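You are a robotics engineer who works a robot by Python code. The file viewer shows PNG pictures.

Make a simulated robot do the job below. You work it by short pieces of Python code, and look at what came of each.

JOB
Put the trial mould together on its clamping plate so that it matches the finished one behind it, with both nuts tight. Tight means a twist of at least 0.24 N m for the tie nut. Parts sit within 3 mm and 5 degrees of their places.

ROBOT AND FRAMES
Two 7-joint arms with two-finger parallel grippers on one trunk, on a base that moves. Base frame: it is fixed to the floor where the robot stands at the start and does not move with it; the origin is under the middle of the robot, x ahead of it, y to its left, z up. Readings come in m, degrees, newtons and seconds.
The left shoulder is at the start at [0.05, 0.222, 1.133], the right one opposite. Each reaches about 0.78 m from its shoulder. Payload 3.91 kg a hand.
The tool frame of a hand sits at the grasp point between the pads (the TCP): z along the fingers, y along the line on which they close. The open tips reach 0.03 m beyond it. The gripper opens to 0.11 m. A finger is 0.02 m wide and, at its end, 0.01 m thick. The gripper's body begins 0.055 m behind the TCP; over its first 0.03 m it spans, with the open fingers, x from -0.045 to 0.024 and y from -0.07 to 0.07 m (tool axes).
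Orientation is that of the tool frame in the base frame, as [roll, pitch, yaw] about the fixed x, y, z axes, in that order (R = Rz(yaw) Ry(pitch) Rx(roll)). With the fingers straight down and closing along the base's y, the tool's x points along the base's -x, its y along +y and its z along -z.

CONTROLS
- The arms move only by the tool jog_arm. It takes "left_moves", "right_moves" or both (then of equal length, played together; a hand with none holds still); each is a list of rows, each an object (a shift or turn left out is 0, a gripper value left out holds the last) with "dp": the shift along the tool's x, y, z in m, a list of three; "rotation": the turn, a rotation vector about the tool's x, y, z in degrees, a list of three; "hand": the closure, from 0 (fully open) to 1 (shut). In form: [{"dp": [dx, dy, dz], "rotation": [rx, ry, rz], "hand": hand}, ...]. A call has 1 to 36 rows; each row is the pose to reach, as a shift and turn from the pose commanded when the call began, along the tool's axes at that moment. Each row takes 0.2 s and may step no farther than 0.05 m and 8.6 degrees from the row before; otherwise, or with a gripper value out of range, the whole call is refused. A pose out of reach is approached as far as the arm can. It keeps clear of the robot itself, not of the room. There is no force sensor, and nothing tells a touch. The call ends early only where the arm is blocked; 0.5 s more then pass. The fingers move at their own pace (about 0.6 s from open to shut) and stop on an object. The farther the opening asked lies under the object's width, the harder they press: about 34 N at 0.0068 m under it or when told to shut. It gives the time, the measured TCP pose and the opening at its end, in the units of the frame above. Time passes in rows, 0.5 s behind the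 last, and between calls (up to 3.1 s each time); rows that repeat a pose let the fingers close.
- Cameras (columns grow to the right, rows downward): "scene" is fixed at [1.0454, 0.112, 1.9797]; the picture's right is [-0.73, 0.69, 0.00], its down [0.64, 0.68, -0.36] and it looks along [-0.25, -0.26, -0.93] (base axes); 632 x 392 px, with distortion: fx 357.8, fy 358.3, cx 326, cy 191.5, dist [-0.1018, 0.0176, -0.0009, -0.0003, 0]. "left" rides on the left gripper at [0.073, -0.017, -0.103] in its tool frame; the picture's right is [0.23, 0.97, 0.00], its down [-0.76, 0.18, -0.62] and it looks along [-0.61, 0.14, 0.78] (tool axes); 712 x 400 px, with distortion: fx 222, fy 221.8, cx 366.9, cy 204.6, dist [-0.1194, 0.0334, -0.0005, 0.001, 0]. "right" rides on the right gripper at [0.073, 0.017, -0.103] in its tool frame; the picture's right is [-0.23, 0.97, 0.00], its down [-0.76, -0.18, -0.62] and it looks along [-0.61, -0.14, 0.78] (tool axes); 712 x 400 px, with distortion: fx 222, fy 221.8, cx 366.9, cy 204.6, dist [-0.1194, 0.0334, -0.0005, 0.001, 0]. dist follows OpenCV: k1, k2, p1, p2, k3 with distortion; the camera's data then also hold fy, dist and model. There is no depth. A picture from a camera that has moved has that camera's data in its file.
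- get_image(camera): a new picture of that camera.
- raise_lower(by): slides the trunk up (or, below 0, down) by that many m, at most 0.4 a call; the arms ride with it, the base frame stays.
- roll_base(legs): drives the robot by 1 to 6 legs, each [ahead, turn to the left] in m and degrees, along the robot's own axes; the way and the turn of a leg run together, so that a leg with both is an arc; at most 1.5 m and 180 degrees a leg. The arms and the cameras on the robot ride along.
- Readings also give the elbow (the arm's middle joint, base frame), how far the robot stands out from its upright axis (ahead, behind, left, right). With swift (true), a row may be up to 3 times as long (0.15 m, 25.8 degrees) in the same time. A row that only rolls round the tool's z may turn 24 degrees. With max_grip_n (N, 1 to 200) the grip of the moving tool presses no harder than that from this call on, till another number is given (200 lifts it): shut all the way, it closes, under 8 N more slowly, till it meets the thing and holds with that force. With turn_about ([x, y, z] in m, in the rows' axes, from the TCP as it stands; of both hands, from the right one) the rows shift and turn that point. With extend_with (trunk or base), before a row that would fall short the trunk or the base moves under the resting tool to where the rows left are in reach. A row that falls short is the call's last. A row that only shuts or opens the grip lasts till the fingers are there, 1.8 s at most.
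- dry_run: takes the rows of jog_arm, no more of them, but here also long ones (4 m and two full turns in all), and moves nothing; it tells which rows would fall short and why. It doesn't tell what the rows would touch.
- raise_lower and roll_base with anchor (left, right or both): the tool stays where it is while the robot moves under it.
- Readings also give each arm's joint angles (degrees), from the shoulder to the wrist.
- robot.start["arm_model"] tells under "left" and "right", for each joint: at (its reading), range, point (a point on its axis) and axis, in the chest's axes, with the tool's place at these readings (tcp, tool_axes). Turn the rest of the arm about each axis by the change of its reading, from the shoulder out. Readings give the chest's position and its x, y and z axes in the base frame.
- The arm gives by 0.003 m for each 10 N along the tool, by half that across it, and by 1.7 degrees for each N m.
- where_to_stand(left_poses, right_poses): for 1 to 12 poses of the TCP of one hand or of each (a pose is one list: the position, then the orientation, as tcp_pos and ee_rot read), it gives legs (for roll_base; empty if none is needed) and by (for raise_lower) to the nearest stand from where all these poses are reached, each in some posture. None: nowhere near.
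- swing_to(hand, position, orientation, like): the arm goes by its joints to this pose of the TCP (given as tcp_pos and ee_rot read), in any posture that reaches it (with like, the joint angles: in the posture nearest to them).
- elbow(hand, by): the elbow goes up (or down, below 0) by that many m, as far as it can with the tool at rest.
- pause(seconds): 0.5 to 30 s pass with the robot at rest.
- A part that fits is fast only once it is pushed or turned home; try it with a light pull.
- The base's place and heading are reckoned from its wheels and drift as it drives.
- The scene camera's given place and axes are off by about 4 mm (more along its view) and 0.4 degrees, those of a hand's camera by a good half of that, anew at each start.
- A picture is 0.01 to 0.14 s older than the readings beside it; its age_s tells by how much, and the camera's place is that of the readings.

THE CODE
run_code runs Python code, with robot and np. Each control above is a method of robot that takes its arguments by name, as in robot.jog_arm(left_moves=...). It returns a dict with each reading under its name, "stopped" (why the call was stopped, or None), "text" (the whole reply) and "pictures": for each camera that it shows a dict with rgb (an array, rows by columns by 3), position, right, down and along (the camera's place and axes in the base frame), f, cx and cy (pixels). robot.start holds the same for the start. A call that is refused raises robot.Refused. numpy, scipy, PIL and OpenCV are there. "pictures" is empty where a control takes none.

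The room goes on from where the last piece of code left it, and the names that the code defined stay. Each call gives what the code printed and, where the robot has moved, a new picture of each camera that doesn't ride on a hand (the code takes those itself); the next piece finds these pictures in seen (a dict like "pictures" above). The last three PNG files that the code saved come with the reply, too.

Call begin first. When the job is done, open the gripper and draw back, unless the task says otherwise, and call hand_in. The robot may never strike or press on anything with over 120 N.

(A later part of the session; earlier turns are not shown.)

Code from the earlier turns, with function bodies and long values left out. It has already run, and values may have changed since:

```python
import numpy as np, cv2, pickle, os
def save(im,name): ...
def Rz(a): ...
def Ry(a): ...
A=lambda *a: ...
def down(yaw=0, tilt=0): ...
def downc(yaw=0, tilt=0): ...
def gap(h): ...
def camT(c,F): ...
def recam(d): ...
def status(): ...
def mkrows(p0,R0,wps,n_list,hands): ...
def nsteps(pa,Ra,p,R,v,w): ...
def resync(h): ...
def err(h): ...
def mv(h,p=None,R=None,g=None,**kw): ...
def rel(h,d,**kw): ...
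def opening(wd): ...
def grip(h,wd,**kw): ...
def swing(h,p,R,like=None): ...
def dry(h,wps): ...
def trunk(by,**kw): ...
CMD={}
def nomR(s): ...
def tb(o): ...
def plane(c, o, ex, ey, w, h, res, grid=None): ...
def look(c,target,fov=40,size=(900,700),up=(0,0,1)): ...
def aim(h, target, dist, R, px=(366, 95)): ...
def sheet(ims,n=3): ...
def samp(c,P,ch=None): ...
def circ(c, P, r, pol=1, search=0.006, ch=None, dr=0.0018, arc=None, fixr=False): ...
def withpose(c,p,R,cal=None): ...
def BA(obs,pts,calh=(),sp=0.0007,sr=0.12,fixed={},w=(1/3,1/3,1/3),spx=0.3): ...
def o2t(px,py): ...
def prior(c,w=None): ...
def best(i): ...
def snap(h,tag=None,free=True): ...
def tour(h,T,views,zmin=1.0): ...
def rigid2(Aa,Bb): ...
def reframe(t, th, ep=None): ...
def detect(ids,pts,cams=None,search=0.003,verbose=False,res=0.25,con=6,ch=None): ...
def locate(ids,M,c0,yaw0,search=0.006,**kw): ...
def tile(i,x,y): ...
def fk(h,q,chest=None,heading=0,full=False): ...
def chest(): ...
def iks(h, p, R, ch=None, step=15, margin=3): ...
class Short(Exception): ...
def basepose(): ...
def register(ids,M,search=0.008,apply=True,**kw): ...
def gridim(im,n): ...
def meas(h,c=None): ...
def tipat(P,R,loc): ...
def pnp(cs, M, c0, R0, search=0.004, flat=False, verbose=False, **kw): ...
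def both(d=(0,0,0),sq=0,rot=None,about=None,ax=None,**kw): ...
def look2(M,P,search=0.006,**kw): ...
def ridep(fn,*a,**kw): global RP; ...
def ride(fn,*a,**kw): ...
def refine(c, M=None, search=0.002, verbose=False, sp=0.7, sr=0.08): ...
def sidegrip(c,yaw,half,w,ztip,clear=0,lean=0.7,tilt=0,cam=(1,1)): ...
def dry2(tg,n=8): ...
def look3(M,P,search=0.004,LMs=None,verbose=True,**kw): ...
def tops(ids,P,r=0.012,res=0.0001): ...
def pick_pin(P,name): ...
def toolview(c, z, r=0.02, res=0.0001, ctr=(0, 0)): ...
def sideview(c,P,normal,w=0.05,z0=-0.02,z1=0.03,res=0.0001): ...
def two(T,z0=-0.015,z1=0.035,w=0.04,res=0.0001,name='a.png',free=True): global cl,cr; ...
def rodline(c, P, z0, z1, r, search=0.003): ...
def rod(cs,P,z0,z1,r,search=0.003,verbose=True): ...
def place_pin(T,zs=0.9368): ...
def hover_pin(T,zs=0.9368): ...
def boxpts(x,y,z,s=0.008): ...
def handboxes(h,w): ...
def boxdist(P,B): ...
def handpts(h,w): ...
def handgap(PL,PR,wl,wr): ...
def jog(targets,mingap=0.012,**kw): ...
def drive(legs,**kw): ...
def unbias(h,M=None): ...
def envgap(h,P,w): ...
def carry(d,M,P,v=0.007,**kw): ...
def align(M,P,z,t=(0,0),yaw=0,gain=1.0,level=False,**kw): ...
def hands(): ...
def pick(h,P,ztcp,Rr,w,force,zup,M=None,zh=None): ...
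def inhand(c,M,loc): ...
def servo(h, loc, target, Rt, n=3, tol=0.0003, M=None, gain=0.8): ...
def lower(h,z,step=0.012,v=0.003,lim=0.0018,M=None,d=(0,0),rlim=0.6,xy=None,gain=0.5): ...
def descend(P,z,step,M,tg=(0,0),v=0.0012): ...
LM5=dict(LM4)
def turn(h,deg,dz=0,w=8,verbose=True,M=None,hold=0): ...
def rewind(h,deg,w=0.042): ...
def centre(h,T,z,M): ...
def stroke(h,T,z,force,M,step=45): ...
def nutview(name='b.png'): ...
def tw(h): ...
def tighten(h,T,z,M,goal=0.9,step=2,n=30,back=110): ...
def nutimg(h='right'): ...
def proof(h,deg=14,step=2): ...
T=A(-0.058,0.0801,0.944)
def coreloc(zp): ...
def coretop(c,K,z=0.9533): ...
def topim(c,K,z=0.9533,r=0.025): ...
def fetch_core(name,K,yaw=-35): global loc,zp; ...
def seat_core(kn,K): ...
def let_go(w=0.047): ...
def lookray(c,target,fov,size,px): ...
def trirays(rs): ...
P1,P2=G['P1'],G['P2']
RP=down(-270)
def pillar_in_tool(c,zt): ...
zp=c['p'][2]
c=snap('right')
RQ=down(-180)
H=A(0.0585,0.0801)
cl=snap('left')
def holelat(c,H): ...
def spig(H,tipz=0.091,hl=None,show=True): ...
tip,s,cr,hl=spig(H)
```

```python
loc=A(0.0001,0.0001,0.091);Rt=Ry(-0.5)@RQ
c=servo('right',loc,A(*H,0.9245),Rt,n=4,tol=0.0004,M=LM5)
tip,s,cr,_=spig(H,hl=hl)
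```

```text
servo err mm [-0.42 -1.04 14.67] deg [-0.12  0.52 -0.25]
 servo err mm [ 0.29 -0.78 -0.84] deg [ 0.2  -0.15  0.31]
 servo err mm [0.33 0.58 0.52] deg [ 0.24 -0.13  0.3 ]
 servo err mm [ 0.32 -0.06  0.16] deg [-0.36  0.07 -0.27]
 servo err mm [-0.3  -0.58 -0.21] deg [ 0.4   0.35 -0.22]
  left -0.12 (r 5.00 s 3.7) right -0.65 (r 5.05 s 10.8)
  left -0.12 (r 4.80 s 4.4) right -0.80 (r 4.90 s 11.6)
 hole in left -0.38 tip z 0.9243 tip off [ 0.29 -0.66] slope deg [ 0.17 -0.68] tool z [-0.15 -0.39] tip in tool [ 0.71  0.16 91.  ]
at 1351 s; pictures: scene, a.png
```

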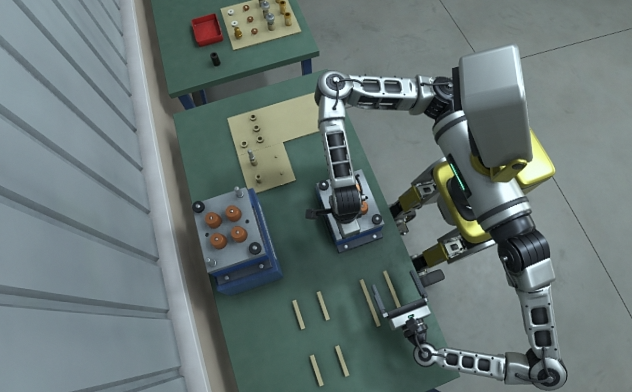

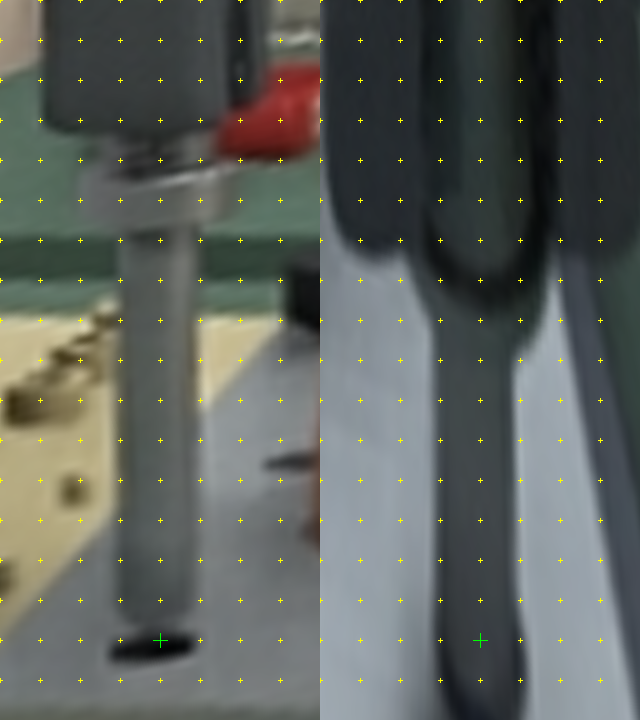

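```python
LMp={k:v for k,v in LM5.items() if k!='c0'}
ok=lower('right',1.004,step=0.0018,v=0.0015,M=LMp,lim=0.0018,d=(0.0003,0.0006))
if ok: ok=lower('right',0.992,step=0.004,v=0.002,M=LMp,lim=0.0018,xy=H+A(-0.0004,0))
cl=snap('left');save(sideview(cl,A(*H,0.9213),(0,1,0),0.06,-0.01,0.07,0.000125),'a.png')
```

```text
TCP [0.0583 0.0804 1.0135] defl [ 0.3 -1.2 -0.2] [ 0.26  0.14 -0.16]
 TCP [0.0579 0.0797 1.0111] defl [-0.1 -2.  -0.8] [ 0.2   0.13 -0.08]
 TCP [0.0582 0.0802 1.0092] defl [ 0.2 -1.5 -0.9] [ 0.17  0.16 -0.17]
 TCP [0.0584 0.0803 1.0076] defl [ 0.4 -1.4 -0.7] [ 0.21  0.09 -0.1 ]
 TCP [0.0578 0.0805 1.0056] defl [-0.2 -1.2 -0.9] [ 0.05  0.02 -0.18]
 TCP [0.0579 0.0804 1.0039] defl [-0.1 -1.3 -0.7] [ 0.13  0.02 -0.15]
 TCP [0.0579 0.0803 1.0039] defl [-0.1 -1.4 -0.4] [ 0.14  0.02 -0.19]
 TCP [0.0581 0.0802 0.9991] defl [ 0.  -1.4 -1.2] [ 0.26  0.09 -0.19]
 TCP [0.0581 0.0801 0.9957] defl [-0.  -1.4 -0.5] [ 0.27  0.1  -0.18]
 TCP [0.0584 0.0803 0.9912] defl [ 0.3 -1.2 -1.2] [ 0.26  0.08 -0.17]
at 1358 s; pictures: scene, a.png
```

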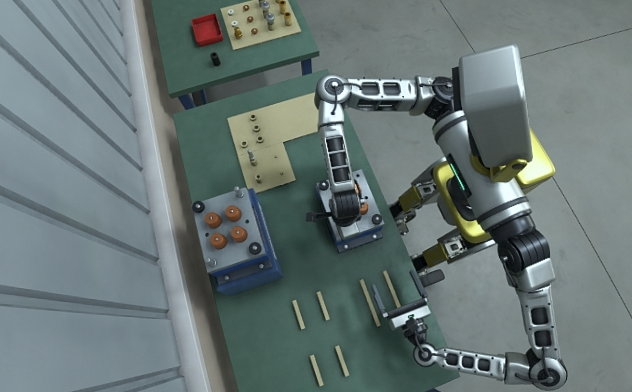

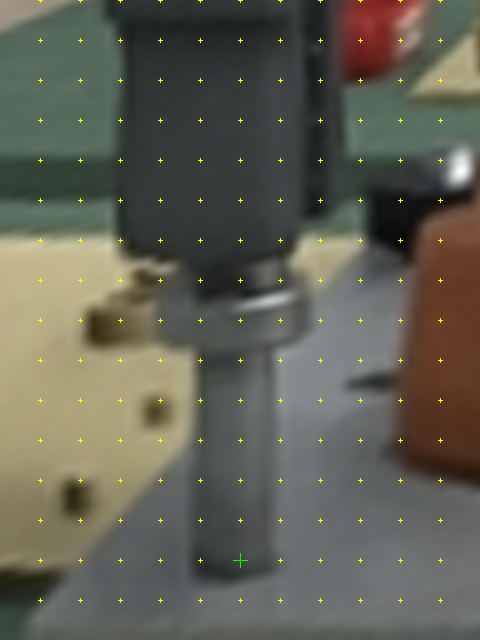

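```python
ok=lower('right',0.982,step=0.002,v=0.002,M=LMp,lim=0.002,xy=H+A(-0.0004,0))
if ok: ok=lower('right',0.968,step=0.004,v=0.002,M=LMp,lim=0.002,xy=H+A(-0.0004,0))
if ok: ok=lower('right',0.958,step=0.0015,v=0.0015,M=LMp,lim=0.003,rlim=0.8,xy=H+A(-0.0004,0))
cl=snap('left');save(sideview(cl,A(*H,0.9213),(0,1,0),0.06,-0.01,0.07,0.000125),'a.png')
```

```text
TCP [0.0585 0.0802 0.9898] defl [ 0.6 -1.2 -0.6] [ 0.28  0.08 -0.18]
 TCP [0.0576 0.0802 0.9877] defl [-0.1 -1.2 -0.7] [ 0.23  0.08 -0.17]
 TCP [0.058  0.0803 0.9858] defl [ 0.  -1.  -0.6] [ 0.29  0.16 -0.19]
 TCP [0.0579 0.0803 0.9833] defl [-0.1 -0.9 -1.1] [ 0.27  0.09 -0.21]
 TCP [0.0575 0.08   0.9826] defl [-0.6 -1.1 -0.6] [ 0.17  0.   -0.15]
 TCP [0.0581 0.0803 0.978 ] defl [-0.4 -0.9 -1.2] [ 0.14  0.22 -0.1 ]
 TCP [0.0579 0.0801 0.9747] defl [-0.6 -1.  -0.5] [ 0.16  0.03 -0.11]
 TCP [0.0581 0.0805 0.9706] defl [-0.5 -0.6 -0.6] [ 0.05  0.19 -0.13]
 TCP [0.0581 0.0804 0.9689] defl [-0.5 -0.5  0.2] [ 0.07  0.16 -0.08]
 TCP [0.058  0.0801 0.9673] defl [-0.6 -0.7  0.2] [ 0.12  0.13 -0.1 ]
 TCP [0.058  0.0801 0.9655] defl [-0.7 -0.7 -0.1] [ 0.1   0.16 -0.09]
 TCP [0.0581 0.0805 0.964 ] defl [-0.6 -0.3 -0.1] [ 0.01  0.24 -0.09]
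 TCP [0.0581 0.0801 0.9626] defl [-0.6 -0.5 -0. ] [ 0.11  0.14 -0.09]
 TCP [0.0581 0.0801 0.962 ] defl [-0.6 -0.4  0.8] [ 0.11  0.13 -0.09]
 TCP [0.0581 0.0801 0.9619] defl [-0.7 -0.4  2.2] [ 0.11  0.13 -0.1 ]
 TCP [0.058  0.0803 0.9618] defl [-0.8 -0.3  3.6] [-0.09  0.13 -0.07]
contact
at 1371 s; pictures: scene, a.png
```

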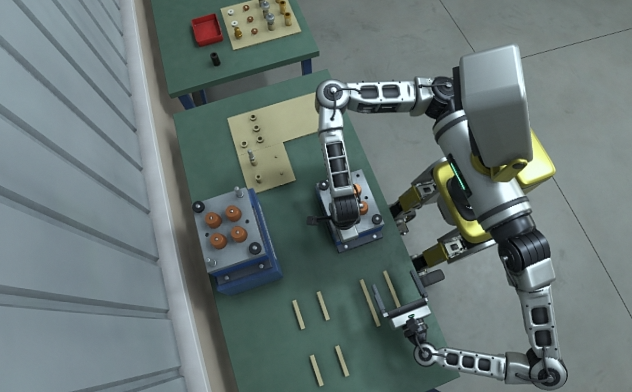

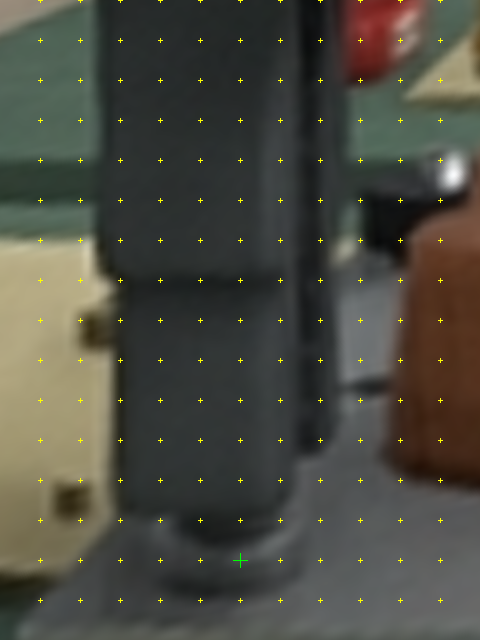

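```python
def step(dz,M):
    rel('right',(0,0,dz),v=0.002,hold=1,quiet=True)
    c=refine(snap('right',free=False),M);print(' z %.4f'%c['p'][2],'defl',((c['p']-CMD['right'][0])*1e3).round(1));return c
for dz in (-0.0015,-0.0015,0.004,0.003,0.0015,0.0015): c=step(dz,LMp)
```

```text
z 0.9620 defl [-0.6 -0.3  5.3]
 z 0.9620 defl [-0.5 -0.3  6.9]
 z 0.9620 defl [-0.4 -0.4  2.8]
 z 0.9621 defl [-0.4 -0.5 -0.1]
 z 0.9622 defl [-0.3 -0.5 -1.5]
 z 0.9638 defl [-0.2 -0.4 -1.3]
at 1374 s; pictures: scene
```

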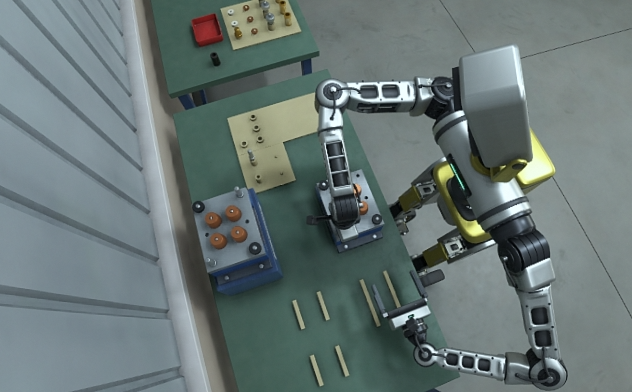

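```python
for dz in (-0.003,-0.003,0.002): c=step(dz,LMp)
grip('right',0.034,quiet=True)
rel('right',(0,0,0.03),v=0.008,quiet=True)
rel('right',(0,0,0.035),v=0.02,quiet=True)
LM5=LMp
cl=snap('left');save(sideview(cl,A(*H,0.9213),(0,1,0),0.06,-0.01,0.07,0.000125),'a.png')
# on to the second pillar
mv('right',A(0.12,-0.22,1.04),down(-225),opening(0.04),v=0.035,quiet=True)
mv('right',A(0.23,-0.27,1.0),RP,v=0.03,quiet=True)
mv('right',A(P1[0],P1[1],0.975),RP,v=0.02,quiet=True)
c=snap('right');print(c['p']);print(rodline(c,P1,0.895,0.922,0.007))
save(toolview(c,c['p'][2]-0.9303,0.025),'b.png')
status()
```

```text
z 0.9621 defl [-0.4 -0.7 -0. ]
 z 0.9619 defl [-0.5 -0.6  2.8]
 z 0.9618 defl [-0.5 -0.6  0.7]
[ 0.2515 -0.2796  0.9746]
(array([ 0.9801, -0.1984,  0.    ]), np.float64(0.00019999999999993287), np.float32(5.012227), np.float64(0.0069999999999999975))
left [-0.0313  0.2901  0.9457] z [ 0.003 -0.99  -0.141] y [-1.    -0.003  0.   ] gap 0.1098 q [   1.1   69.4  -29.9  109.9  -29.3   58.7 -105.7] elb [-0.273  0.601  1.068]
right [ 0.2524 -0.2802  0.9739] z [-0.005  0.005 -1.   ] y [-1.    -0.001  0.005] gap 0.0402 q [ 91.2  35.  -99.6  37.8 -82.1  85.5  92.3] elb [-0.038 -0.274  1.186]
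base [-0.3422  0.1014] 0.05 chest [-0.3423  0.1018  1.1829] out [0.649, 0.293, 0.567, 0.485] t 1384.0
at 1384 s; pictures: scene, a.png, b.png
```

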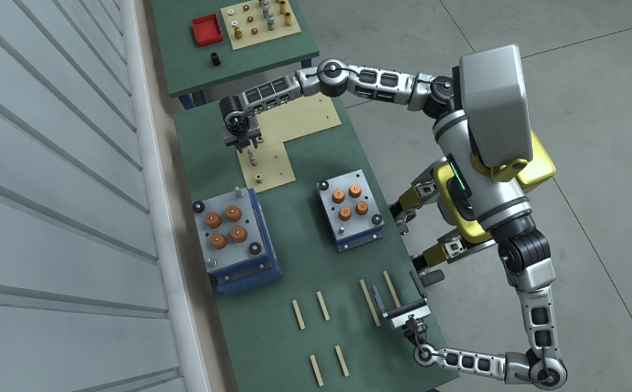

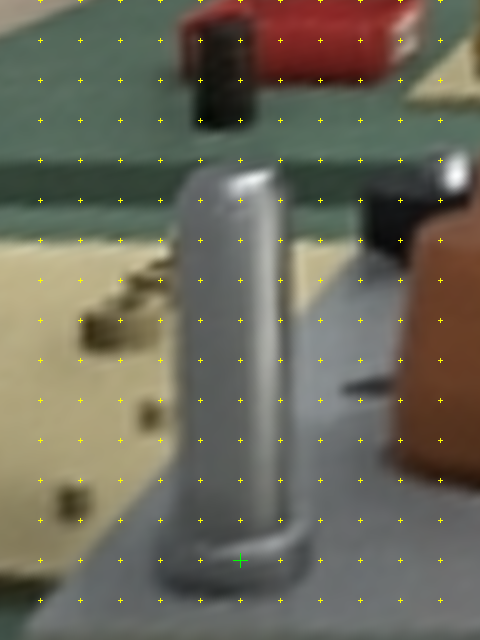

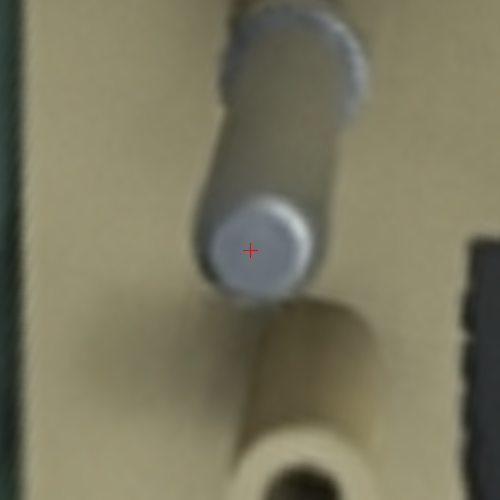

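```python
mv('right',A(P1[0]-0.0005,P1[1],0.924),RP,v=0.012,hold=1,quiet=True)
c=snap('right');print(c['p']);l=pillar_in_tool(c,c['p'][2]-0.9303)
d=c['R']@A(l[0],l[1],0);d[2]=0.920-c['p'][2];print(d*1e3);assert np.linalg.norm(d[:2])<0.003
rel('right',d*A(0.8,0.8,1),v=0.002,hold=1,quiet=True)
mv('right',g=1.0,max_grip_n=34)
c=snap('right',free=False);zp=c['p'][2];print(c['p'])
for dz,v in ((0.008,0.003),(0.015,0.005),(0.02,0.006),(0.03,0.01)):
    rel('right',(0,0,dz),v=v,hold=1)
c=snap('right');save(c['rgb'],'a.png')
```

```text
[ 0.2507 -0.279   0.9237]
top in tool [ 0.82  0.95 -6.61] 4.82 0.13 30.3
[-0.9493 -0.8225 -3.6914]
right at [ 0.2488 -0.2817  0.9189] err mm [-0.4 -1.5 -1.4] deg [0.2 0.2 0. ] gap 0.0133 elb z 1.16
[ 0.2496 -0.2806  0.9198]
right at [ 0.2502 -0.2819  0.9287] err mm [ 1.  -1.7  0.4] deg [0.2 0.2 0.1] gap 0.0133 elb z 1.16
right at [ 0.2495 -0.2823  0.9425] err mm [ 0.3 -2.1 -0.8] deg [0.2 0.2 0. ] gap 0.0132 elb z 1.17
right at [ 0.2503 -0.2817  0.9626] err mm [ 1.1 -1.5 -0.7] deg [0.2 0.2 0. ] gap 0.0132 elb z 1.18
right at [ 0.2495 -0.2803  0.9916] err mm [ 0.3 -0.1 -1.7] deg [0.2 0.2 0.1] gap 0.0132 elb z 1.19
at 1391 s; pictures: scene, a.png
```

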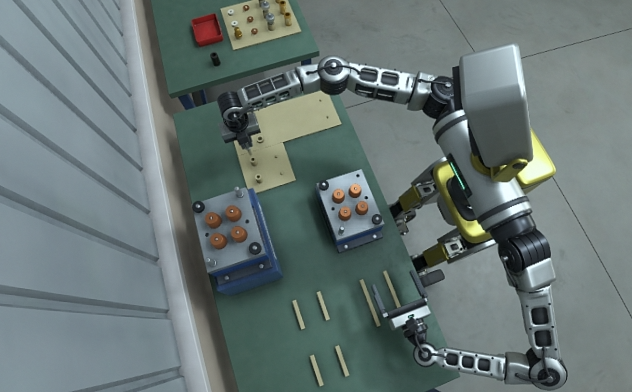

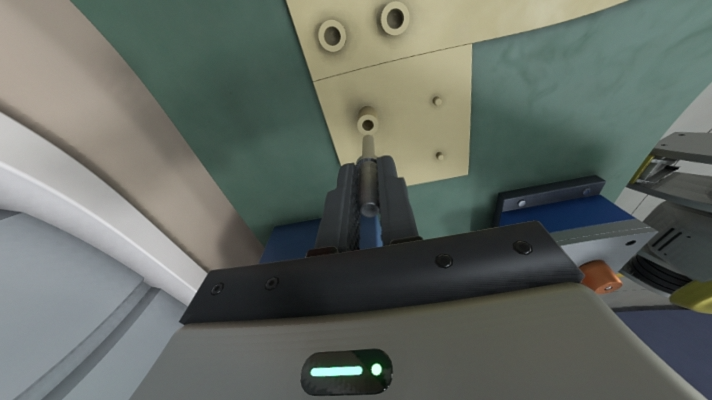

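```python
mv('right',A(0.21,-0.26,1.06),RP,v=0.02,quiet=True)
mv('right',A(0.08,-0.19,1.08),down(-225),v=0.03,quiet=True)
H=A(-0.0581,-0.0794)
mv('right',A(H[0],H[1],1.08),RQ,v=0.03,quiet=True)
mv('left',A(-0.08,0.19,0.95),downc(-90,80),v=0.02,quiet=True)
unbias('right',LM5)
mv('right',A(H[0],H[1],1.025),RQ,v=0.012,hold=1,quiet=True)
cr=refine(snap('right'),LM5,verbose=True)
tz=0.091+zp-0.9206
tip,s,cr,hl=spig(H,tipz=tz)
cl=snap('left');save(look(cl,(H[0],H[1],0.96),fov=40),'b.png')
status()
```

```text
unbias right [-0.6 -1.8 -0.6] [-0.19 -0.2  -0.16]
refine right [-0.22 -0.48 -0.64 -0.02  0.01  0.02] ['w4', 'c1', 'c4', 'c5', 'e0', 'e1', 'e2', 'e3'] px 0.23
  left 1.58 (r 5.15 s 3.0) right 0.15 (r 4.75 s 2.0)
  left 2.18 (r 5.05 s 4.4) right -0.05 (r 4.65 s 1.7)
 hole in left -0.13 tip z 0.9334 tip off [-1.35  0.57] slope deg [-1.26 -0.56] tool z [-0.24 -0.23] tip in tool [-0.96  0.05 90.19]
left [-0.0813  0.191   0.9504] z [ 0.001 -0.985 -0.172] y [-1.    -0.001 -0.002] gap 0.1098 q [  4.1  64.3 -40.8 127.2 -46.6  38.2 -92.8] elb [-0.269  0.586  1.044]
right [-0.0588 -0.0777  1.024 ] z [ 0.005  0.005 -1.   ] y [ 0.006 -1.    -0.005] gap 0.0132 q [104.2  58.3 -97.2 140.2 -81.5  87.2  81. ] elb [-0.121 -0.362  1.223]
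base [-0.3422  0.1014] 0.05 chest [-0.3422  0.102   1.1826] out [0.383, 0.293, 0.556, 0.526] t 1398.8
at 1399 s; pictures: scene, a.png, b.png
```

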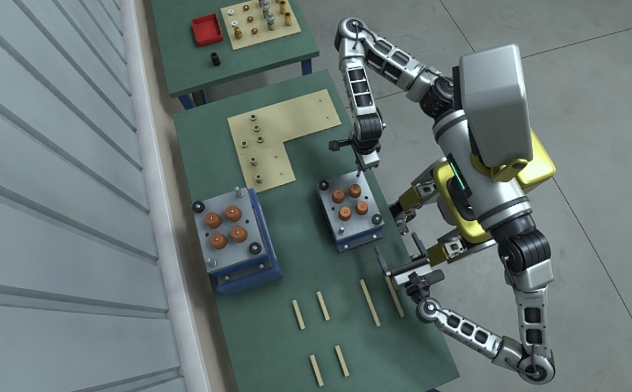

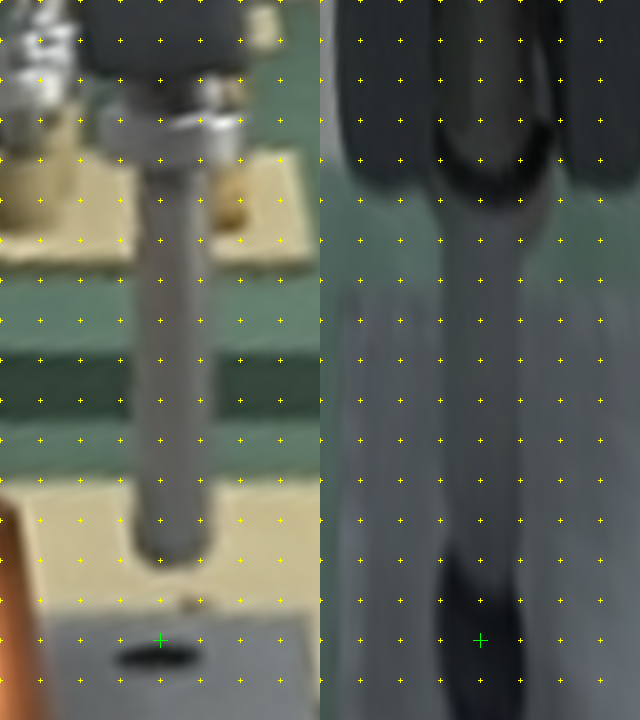

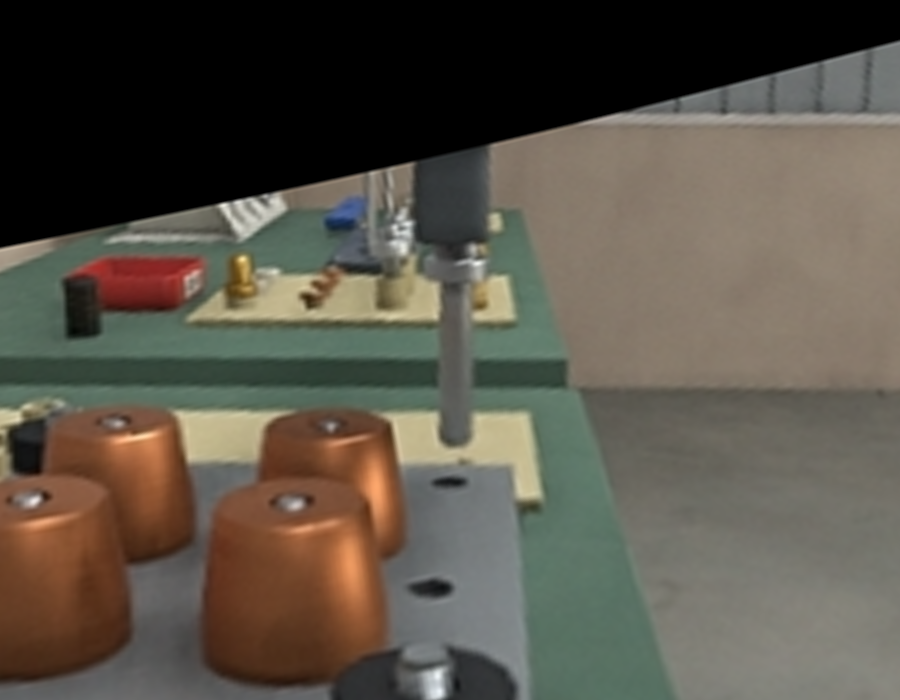

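```python
loc=A(-0.0013,0.0001,tz);Rt=RQ
c=servo('right',loc,A(*H,0.9245),Rt,n=5,tol=0.0004,M=LM5)
tip,s,cr,_=spig(H,tipz=tz,hl=hl)
```

```text
servo err mm [-1.69  0.51  8.97] deg [ 0.23 -0.24  0.3 ]
 servo err mm [0.91 0.07 0.51] deg [-0.12  0.26 -0.05]
 servo err mm [-0.5  -0.53  0.22] deg [-0.11  0.23  0.02]
 servo err mm [-0.12  1.01  0.09] deg [0.36 0.08 0.01]
 servo err mm [-0.09 -0.77  0.34] deg [-0.18 -0.2   0.07]
 servo err mm [ 0.1  -0.62  0.45] deg [-0.18 -0.21  0.09]
  left -0.12 (r 5.15 s 7.0) right -0.60 (r 4.90 s 1.7)
  left -0.07 (r 4.90 s 2.6) right -0.75 (r 4.85 s 1.6)
 hole in left -0.13 tip z 0.9250 tip off [ 0.15 -0.56] slope deg [-0.09 -0.61] tool z [-0.21  0.18] tip in tool [-1.24  0.04 90.19]
at 1402 s; pictures: scene, a.png
```

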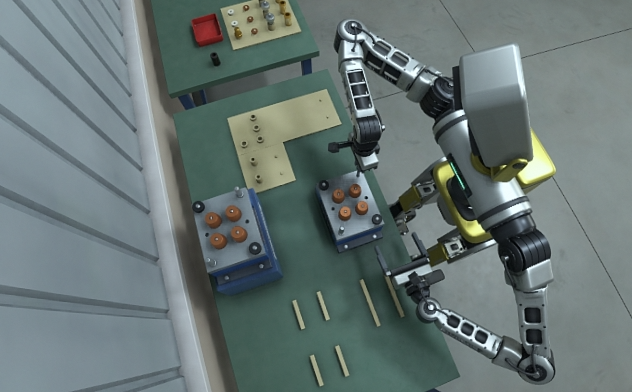

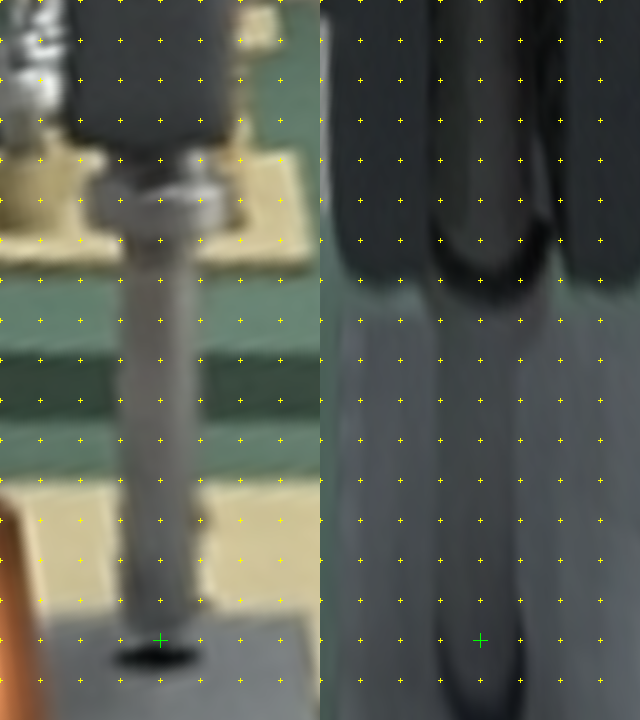

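```python
LMp={k:v for k,v in LM5.items() if k!='c5'};xy=H+A(0.0012,0)
ok=lower('right',1.003,step=0.0018,v=0.0015,M=LMp,lim=0.0018,d=(0,0.0005))
if ok: ok=lower('right',0.991,step=0.004,v=0.002,M=LMp,lim=0.0018,xy=xy)
if ok: ok=lower('right',0.981,step=0.002,v=0.002,M=LMp,lim=0.002,xy=xy)
if ok: ok=lower('right',0.967,step=0.004,v=0.002,M=LMp,lim=0.002,xy=xy)
if ok: ok=lower('right',0.956,step=0.0015,v=0.0015,M=LMp,lim=0.004,rlim=0.8,xy=xy)
cl=snap('left');save(sideview(cl,A(*H,0.9213),(0,1,0),0.06,-0.01,0.07,0.000125),'a.png')
print('expected TCP z',0.9618+zp-0.9206)
```

```text
TCP [-0.0567 -0.0786  1.0134] defl [0.4 0.4 0.3] [-0.06 -0.1   0.36]
 TCP [-0.0566 -0.0787  1.0111] defl [ 0.5  0.2 -0.2] [-0.04 -0.1   0.34]
 TCP [-0.057  -0.0793  1.0091] defl [ 0.1 -0.4 -0.3] [0.45 0.18 0.31]
 TCP [-0.0568 -0.079   1.0077] defl [ 0.3 -0.   0. ] [0.32 0.26 0.32]
 TCP [-0.0565 -0.079   1.0066] defl [ 0.5 -0.   0.7] [0.23 0.24 0.33]
 TCP [-0.0562 -0.0788  1.0041] defl [0.8 0.1 0. ] [0.19 0.23 0.35]
 TCP [-0.0567 -0.0792  1.0022] defl [ 0.4 -0.2 -0.4] [0.39 0.12 0.34]
 TCP [-0.0568 -0.079   0.9977] defl [ 0.4  0.  -0.9] [0.35 0.25 0.3 ]
 TCP [-0.0569 -0.0794  0.995 ] defl [ 0.3 -0.2  0.4] [0.54 0.15 0.28]
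 TCP [-0.057  -0.0794  0.9904] defl [ 0.3 -0.2 -1. ] [0.54 0.21 0.3 ]
 TCP [-0.0568 -0.0793  0.9891] defl [ 0.4 -0.1 -0.3] [0.56 0.19 0.27]
 TCP [-0.0567 -0.0793  0.9873] defl [ 0.6 -0.1 -0. ] [0.54 0.17 0.27]
 TCP [-0.0567 -0.0795  0.9851] defl [ 0.7 -0.2 -0.3] [0.56 0.26 0.28]
 TCP [-0.0567 -0.0795  0.9827] defl [ 0.8 -0.3 -0.7] [0.55 0.18 0.28]
 TCP [-0.0566 -0.0794  0.9813] defl [ 1.  -0.3 -0.7] [0.54 0.18 0.24]
 TCP [-0.0572 -0.0792  0.9786] defl [ 0.5 -0.1  0.6] [ 0.41 -0.04  0.3 ]
 TCP [-0.057  -0.0794  0.9736] defl [ 0.5 -0.2 -0.4] [0.52 0.15 0.29]
 TCP [-0.0571 -0.0787  0.97  ] defl [0.4 0.5 0. ] [ 0.15 -0.01  0.29]
 TCP [-0.0572 -0.0787  0.9682] defl [0.2 0.8 0.5] [ 0.13 -0.06  0.26]
 TCP [-0.0573 -0.0791  0.9665] defl [-0.   0.8  0.3] [ 0.3  -0.13  0.25]
 TCP [-0.057  -0.08    0.9652] defl [0.1 0.1 0.5] [0.29 0.16 0.31]
 TCP [-0.0569 -0.0793  0.9631] defl [ 0.2  0.4 -0.1] [0.19 0.22 0.29]
 TCP [-0.0571 -0.0794  0.9618] defl [-0.   0.4  0.1] [0.17 0.08 0.28]
 TCP [-0.0572 -0.0793  0.9618] defl [-0.2  0.5  1.5] [0.14 0.   0.25]
 TCP [-0.0571 -0.0792  0.9617] defl [-0.3  0.6  2.9] [0.13 0.07 0.24]
 TCP [-0.0571 -0.0792  0.9617] defl [-0.4  0.7  4.5] [0.07 0.07 0.24]
contact
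expected TCP z 0.9609888599788535
at 1421 s; pictures: scene, a.png
```

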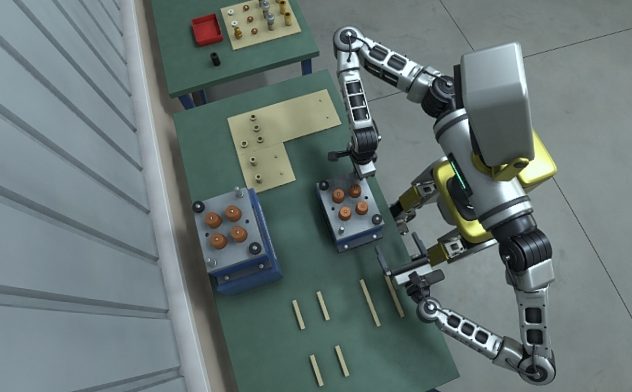

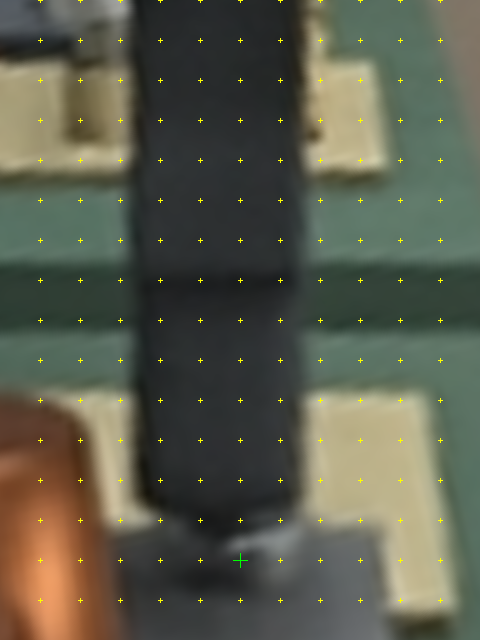

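```python
c=step(0.0035,LMp)
grip('right',0.034,quiet=True)
rel('right',(0,0,0.03),v=0.008,quiet=True)
rel('right',(0,0,0.05),v=0.02,quiet=True)
LM5=LMp
mv('right',A(-0.02,-0.06,1.06),down(-90),opening(0.11),quiet=True)
cb=refine(snap('right'),LM5,verbose=True)
mv('right',A(-0.01,0.0,1.06),down(0),quiet=True)
ca=refine(snap('right'),LM5,verbose=True)
cl=snap('left')
save(look(ca,(0,0,0.93),fov=65),'a.png')
save(look(cl,(0,0,0.92),fov=60),'b.png')
status()
```

```text
z 0.9617 defl [0.1 0.7 0.9]
refine right [-0.03 -0.45 -0.02 -0.01  0.01  0.03] ['c1', 'c4', 'e1', 'e2', 'e3'] px 0.21
refine right [ 0.05 -0.43 -0.64  0.01  0.02 -0.01] ['c1', 'c4', 'tF', 'e0', 'e1', 'e2', 'e3'] px 0.62
left [-0.0796  0.188   0.9507] z [-0.001 -0.984 -0.179] y [-1.     0.001 -0.002] gap 0.1098 q [  5.2  64.8 -42.4 127.2 -46.4  37.5 -93.2] elb [-0.267  0.588  1.049]
right [-0.0095 -0.0004  1.0599] z [-0.004  0.003 -1.   ] y [-0.004  1.     0.003] gap 0.11 q [ 98.1  37.9 -85.  123.3 -78.9  94.5 -93.9] elb [-0.047 -0.286  1.219]
base [-0.3422  0.1014] 0.05 chest [-0.3434  0.1026  1.1852] out [0.378, 0.293, 0.557, 0.449] t 1430.9
at 1431 s; pictures: scene, a.png, b.png
```

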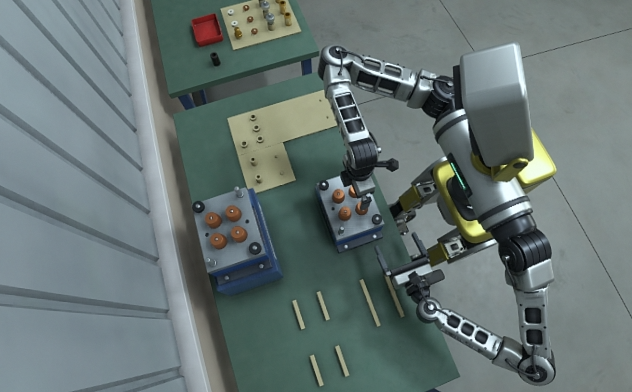

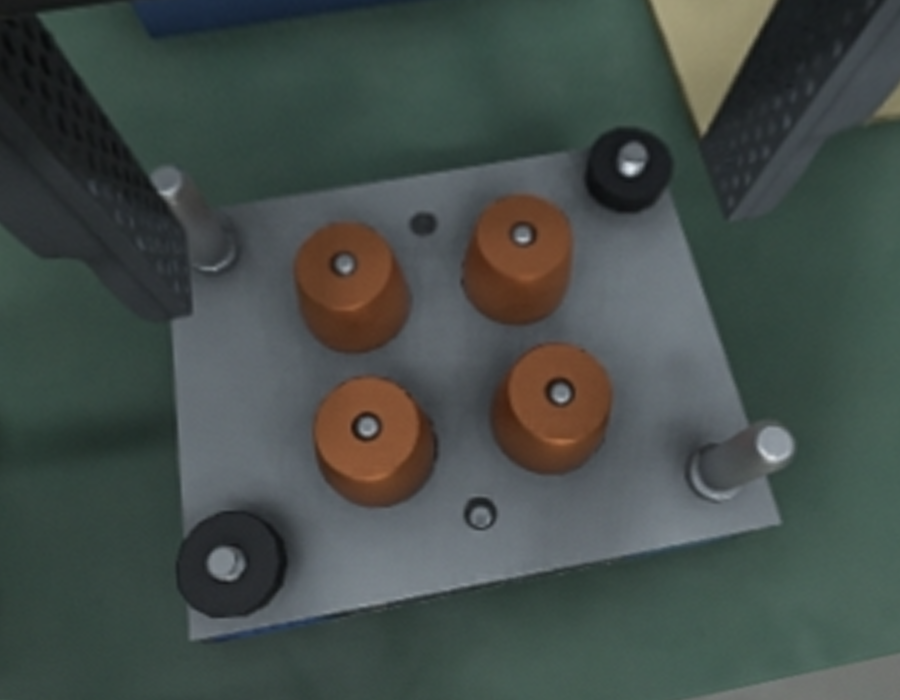

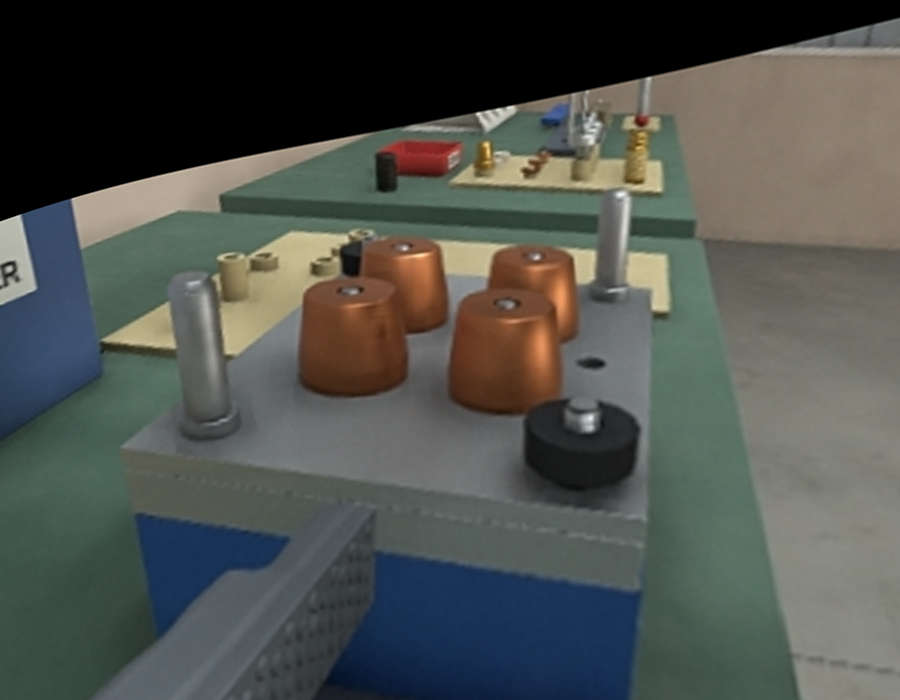

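```python
mv('left',A(-0.06,0.32,0.98),downc(-90,80),v=0.025,quiet=True)
mv('right',A(0.05,-0.03,1.13),down(0,30),v=0.025,quiet=True)
print(envgap('right',(A(0.16,-0.02,1.15),down(0,65)),0.11))
mv('right',A(0.16,-0.02,1.15),down(0,65),v=0.025,quiet=True)
cM=snap('right');print(cM['position'])
save(look(cM,(0.362,0,1.04),fov=60),'a.png')
status()
```

```text
{'ped': 0.1811, 'mclamp': 0.1687, 'master': 0.09}
[ 0.0372 -0.0032  1.1259]
left [-0.0626  0.3209  0.9787] z [ 0.004 -0.984 -0.181] y [-1.    -0.004 -0.002] gap 0.1098 q [ -13.    86.9  -22.6  116.3  -13.5   57.2 -119. ] elb [-0.28   0.621  1.165]
right [ 0.1608 -0.0199  1.1491] z [ 0.906  0.004 -0.424] y [-0.004  1.    -0.   ] gap 0.11 q [ 100.5   42.4  -92.7  126.2 -146.    83.7  -91.8] elb [-0.063 -0.307  1.233]
base [-0.3422  0.1014] 0.05 chest [-0.3427  0.1033  1.1906] out [0.535, 0.293, 0.581, 0.467] t 1436.9
at 1437 s; pictures: scene, a.png
```

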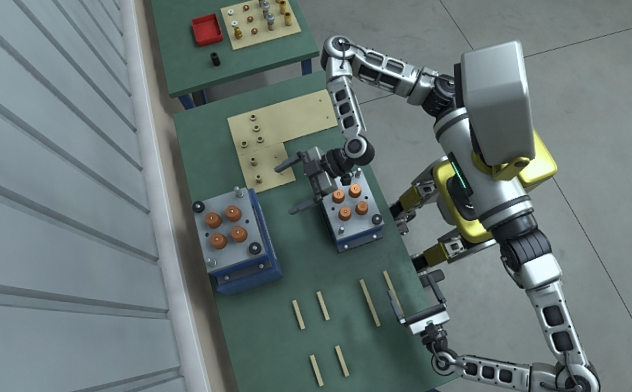

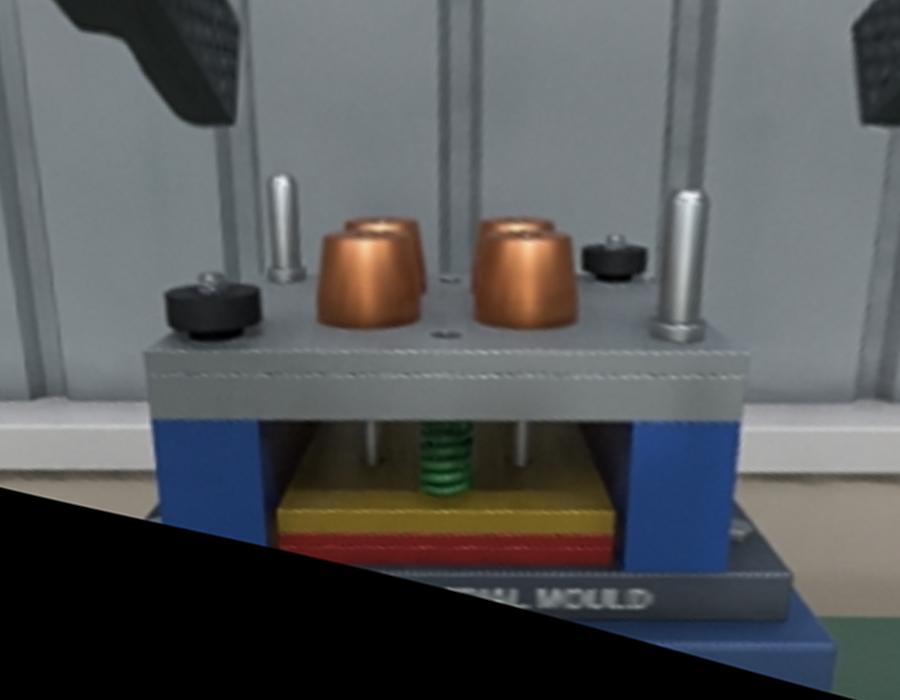

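```python
mv('right',A(0.06,-0.05,1.12),down(0,20),v=0.025,quiet=True)
TF=A(0.058,-0.080,0.944)
mv('right',A(TF[0],TF[1],1.03),down(-55),opening(0.044),v=0.025,quiet=True)
mv('right',A(TF[0],TF[1],0.99),down(-55),v=0.012,hold=1,quiet=True)
unbias('right',LM5)
mv('right',A(TF[0],TF[1],0.962),down(-55),v=0.008,hold=1,quiet=True)
centre('right',TF,0.9558,LM5);centre('right',TF,0.9558,LM5)
i0=nutimg();b=tw('right')
mv('right',g=1.0,max_grip_n=200,quiet=True);print('open',np.round(b,2),'shut',np.round(tw('right'),2),gap('right'))
L=[]
for k in range(5):
    p,Rr=CMD['right'];mv('right',p,Rz(-1.0)@Rr,w=1,quiet=True,check=False,hold=1)
    t=tw('right');L.append(np.mean(t));print(' turned',k+1,np.round(t,2),gap('right'))
    if len(L)>1 and np.mean(L[-2:])-np.mean(b)>0.8: break
grip('right',0.044,quiet=True);b2=tw('right');print('released',np.round(b2,2))
```

```text
unbias right [ 1.2  0.5 -0.9] [0.09 0.27 0.27]
centre [ 0.8 -0.3 -6.1]
centre [-0.  -0.1  0.6]
open [0.35 0.1 ] shut [0.05 0.  ] 0.03
 turned 1 [0.95 0.83] 0.03
 turned 2 [0.95 0.81] 0.03
 turned 3 [1.15 1.08] 0.03
 turned 4 [0.65 0.68] 0.03
 turned 5 [1.15 0.95] 0.03
released [-0.15 -0.35]
at 1450 s; pictures: scene
```

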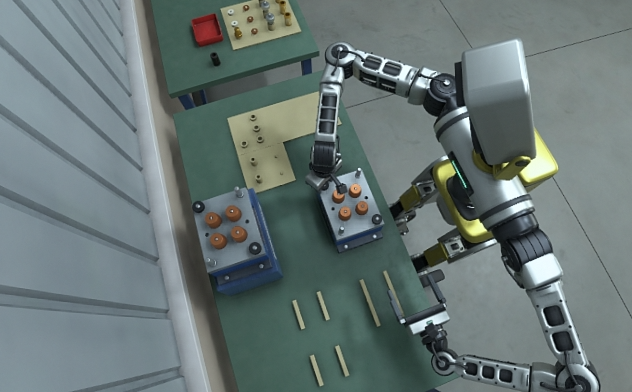

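```python
rel('right',(0,0,0.02),v=0.008,quiet=True)
mv('right',A(TF[0],TF[1],1.04),down(-55),v=0.02,quiet=True)
mv('right',A(T[0],T[1],1.04),down(-55),v=0.025,quiet=True)
mv('right',A(T[0],T[1],0.99),down(-55),v=0.012,hold=1,quiet=True)
unbias('right',LM5)
mv('right',A(T[0],T[1],0.962),down(-55),v=0.008,hold=1,quiet=True)
centre('right',T,0.9558,LM5);centre('right',T,0.9558,LM5)
b=tw('right')
mv('right',g=1.0,max_grip_n=200,quiet=True);print('open',np.round(b,2),'shut',np.round(tw('right'),2),gap('right'))
for k in range(4):
    p,Rr=CMD['right'];mv('right',p,Rz(-1.0)@Rr,w=1,quiet=True,check=False,hold=1)
    t=tw('right');print(' turned',k+1,np.round(t,2),gap('right'))
grip('right',0.044,quiet=True);b2=tw('right');print('released',np.round(b2,2))
rel('right',(0,0,0.02),v=0.008,quiet=True)
mv('right',A(T[0],T[1],1.05),down(-55),v=0.02,quiet=True)
```

```text
unbias right [-0.4 -0.3 -0.8] [-0.03 -0.14 -0.25]
centre [ 0.6 -0.8 -6.5]
centre [ 0.4  0.4 -0.4]
open [0.25 0.22] shut [0.25 0.22] 0.0306
 turned 1 [0.55 0.51] 0.0306
 turned 2 [0.25 0.11] 0.0305
 turned 3 [0.45 0.17] 0.0304
 turned 4 [0.35 0.17] 0.0304
released [0.25 0.09]
at 1464 s; pictures: scene
```

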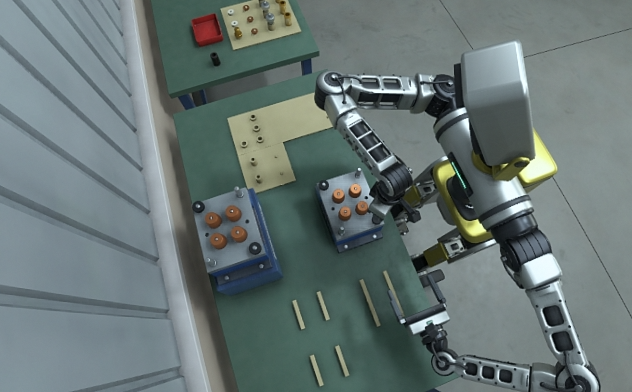

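```python
Rn=down(-66.5)
mv('right',A(T[0],T[1],0.99),Rn,v=0.012,hold=1,quiet=True)
unbias('right',LM5)
mv('right',A(T[0],T[1],0.962),Rn,v=0.008,hold=1,quiet=True)
centre('right',T,0.9558,LM5);centre('right',T,0.9558,LM5)
i0=nutimg();b=tw('right')
mv('right',g=1.0,max_grip_n=200,quiet=True);print('open',np.round(b,2),'shut',np.round(tw('right'),2),gap('right'))
for k in range(7):
    p,Rr=CMD['right'];mv('right',p,Rz(-1.0)@Rr,w=1,quiet=True,check=False,hold=1)
    t=tw('right');print(' turned',k+1,np.round(t,2),gap('right'))
grip('right',0.044,quiet=True);b2=tw('right');print('released',np.round(b2,2))
save(np.hstack([i0,nutimg()]),'a.png')
```

```text
unbias right [-0.9 -0.5 -1.4] [ 0.14 -0.2   0.21]
centre [-0.4 -0.3 -6.8]
centre [ 0.4 -0.7 -0.6]
open [ 0.05 -0.14] shut [ 0.05 -0.14] 0.0298
 turned 1 [0.65 0.39] 0.0298
 turned 2 [0.85 0.71] 0.0298
 turned 3 [0.95 0.92] 0.0298
 turned 4 [0.85 0.78] 0.0298
 turned 5 [0.85 0.8 ] 0.0298
 turned 6 [0.95 0.87] 0.0298
 turned 7 [0.95 0.79] 0.0298
released [-0.25 -0.31]
at 1474 s; pictures: scene, a.png
```

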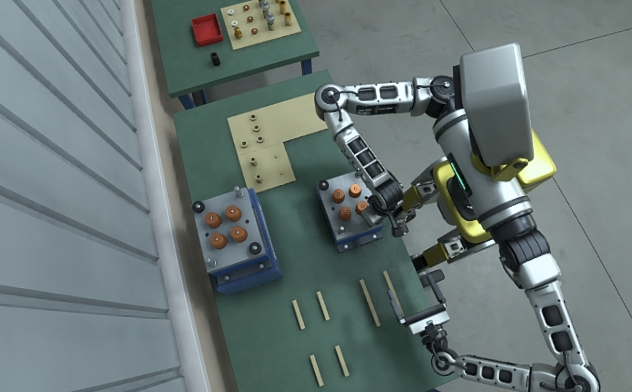

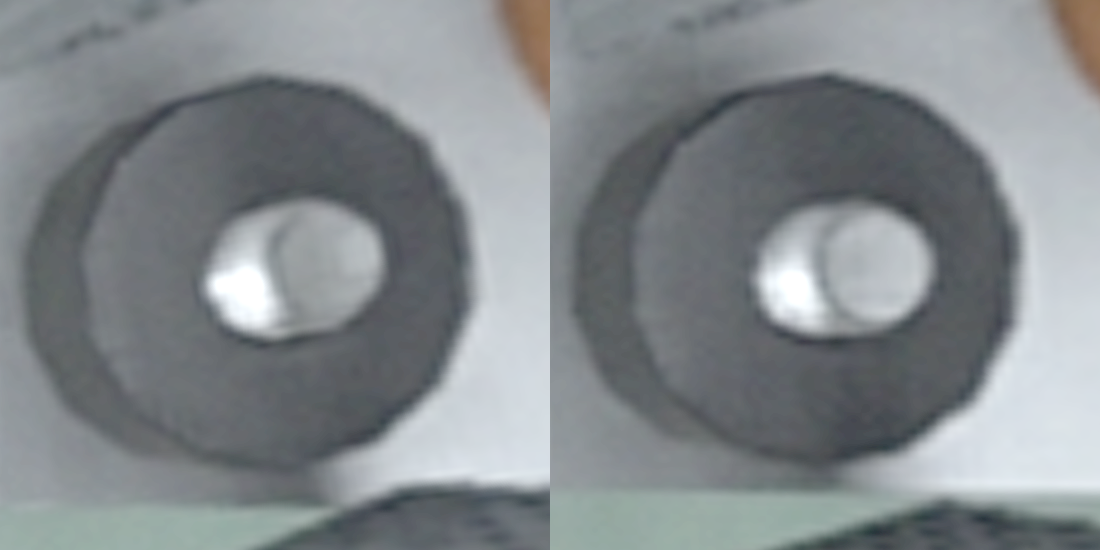

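```python
rel('right',(0,0,0.02),v=0.008,quiet=True)
mv('right',A(T[0],T[1],1.06),Rn,v=0.02,quiet=True)
mv('right',A(0.03,-0.03,1.06),down(-120),opening(0.11),v=0.03,quiet=True)
Rb=down(-180)
print(envgap('right',(A(0.135,-0.0,1.02),Rb),0.11))
mv('right',A(0.135,0.0,1.02),Rb,v=0.025,quiet=True)
cb=refine(snap('right'),LM5,verbose=True)
save(look(cb,(0.03,0,0.90),fov=60),'a.png')
mv('right',A(0.0,-0.06,1.07),down(-90),v=0.03,quiet=True)
mv('right',A(-0.12,-0.06,1.04),down(0),v=0.03,quiet=True)
ca=refine(snap('right'),LM5,verbose=True)
save(look(ca,(-0.03,0,0.90),fov=60),'b.png')
status()
```

```text
{'ped': 0.1245, 'mclamp': 0.1345, 'master': 0.05}
refine right [ 0.45  0.28  0.18  0.   -0.01 -0.01] ['c1', 'tF', 'e0'] px 0.31
Traceback (most recent call last):
  File "code171", line 10, in <module>
    mv('right',A(-0.12,-0.06,1.04),down(0),v=0.03,quiet=True)
    ~~^^^^^^^^^^^^^^^^^^^^^^^^^^^^^^^^^^^^^^^^^^^^^^^^^^^^^^^
  File "code73", line 35, in jog
    return _jog4(targets,**kw)
Short: right hand would fall short: row 10, 11, 12 (row 10: joint 4 at its end (1 is at the shoulder); short by 0.012 m and 8.0 degrees; the last pose is in reach with the trunk moved by -0.1 m; with extend_with the robot looks for a place from which the rows are in reach)
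at 1484 s; pictures: scene, a.png
```

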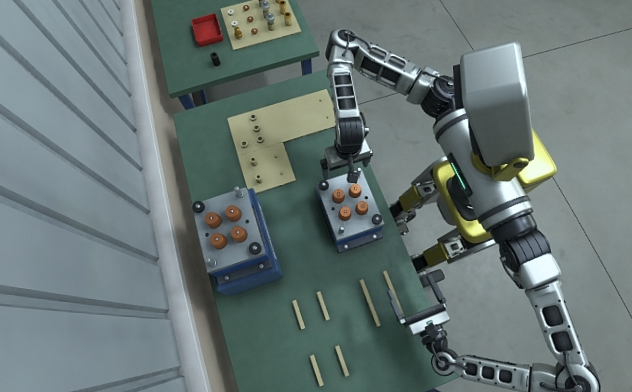

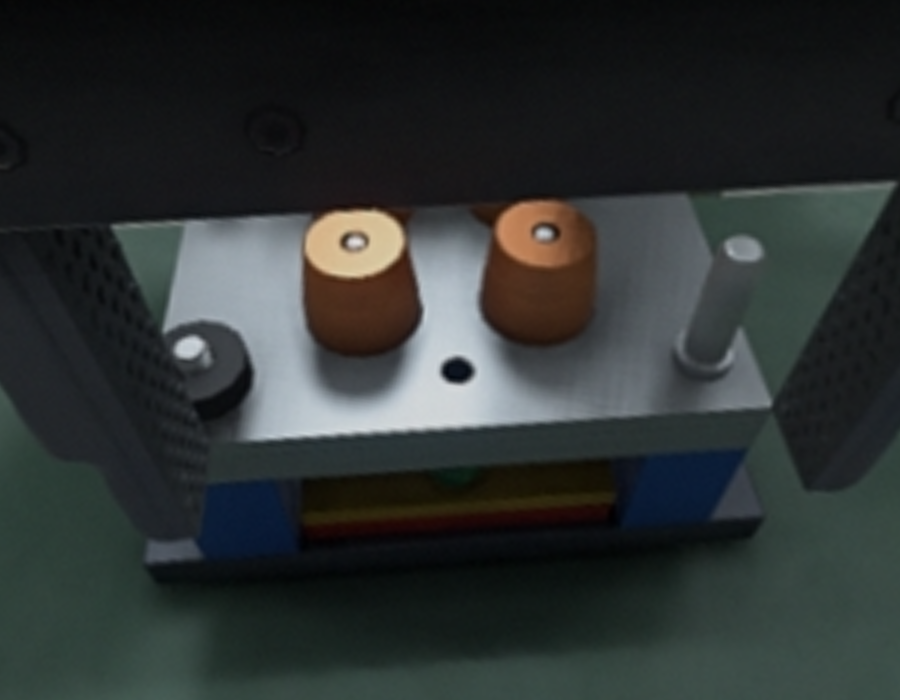

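```python
mv('right',A(0.0,-0.10,1.10),down(-30),v=0.03,quiet=True)
mv('right',A(0.06,-0.06,1.10),down(0,30),v=0.03,quiet=True)
mv('left',A(-0.04,0.34,1.06),downc(-90,70),v=0.03,quiet=True)
drive([[-0.22,0]])
status()
mv('right',A(-0.14,-0.03,1.0),down(0,55),v=0.02,quiet=True)
ca=snap('right');print(ca['position'])
save(look(ca,(0,0,0.89),fov=60),'a.png')
status()
```

```text
left [-0.2632  0.3401  1.0625] z [ 0.001 -0.937 -0.349] y [-1.    -0.001 -0.001] gap 0.1098 q [  -2.9  110.4  -23.   121.3    0.4   57.8 -115.9] elb [-0.492  0.607  1.279]
right [-0.1608 -0.0583  1.1011] z [ 0.498 -0.003 -0.867] y [ 0.004  1.    -0.002] gap 0.11 q [  99.4   51.   -81.4  131.5 -104.4   93.  -100.6] elb [-0.312 -0.336  1.222]
base [-0.564  0.101] 0.15 chest [-0.5644  0.1037  1.1852] out [0.426, 0.293, 0.572, 0.503] t 1491.4
[-0.2662 -0.0136  0.9983]
left [-0.2634  0.3401  1.0624] z [ 0.001 -0.937 -0.349] y [-1.    -0.001  0.   ] gap 0.1098 q [  -2.9  110.4  -23.   121.3    0.4   57.8 -115.9] elb [-0.493  0.607  1.281]
right [-0.1397 -0.0303  0.9995] z [ 0.817  0.003 -0.576] y [-0.002  1.     0.002] gap 0.11 q [  81.5   45.6 -100.8  138.1 -161.3   89.5  -82. ] elb [-0.293 -0.315  1.149]
base [-0.5634  0.1046] 0.15 chest [-0.5646  0.1035  1.1853] out [0.454, 0.293, 0.572, 0.484] t 1493.0
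at 1493 s; pictures: scene, a.png
```

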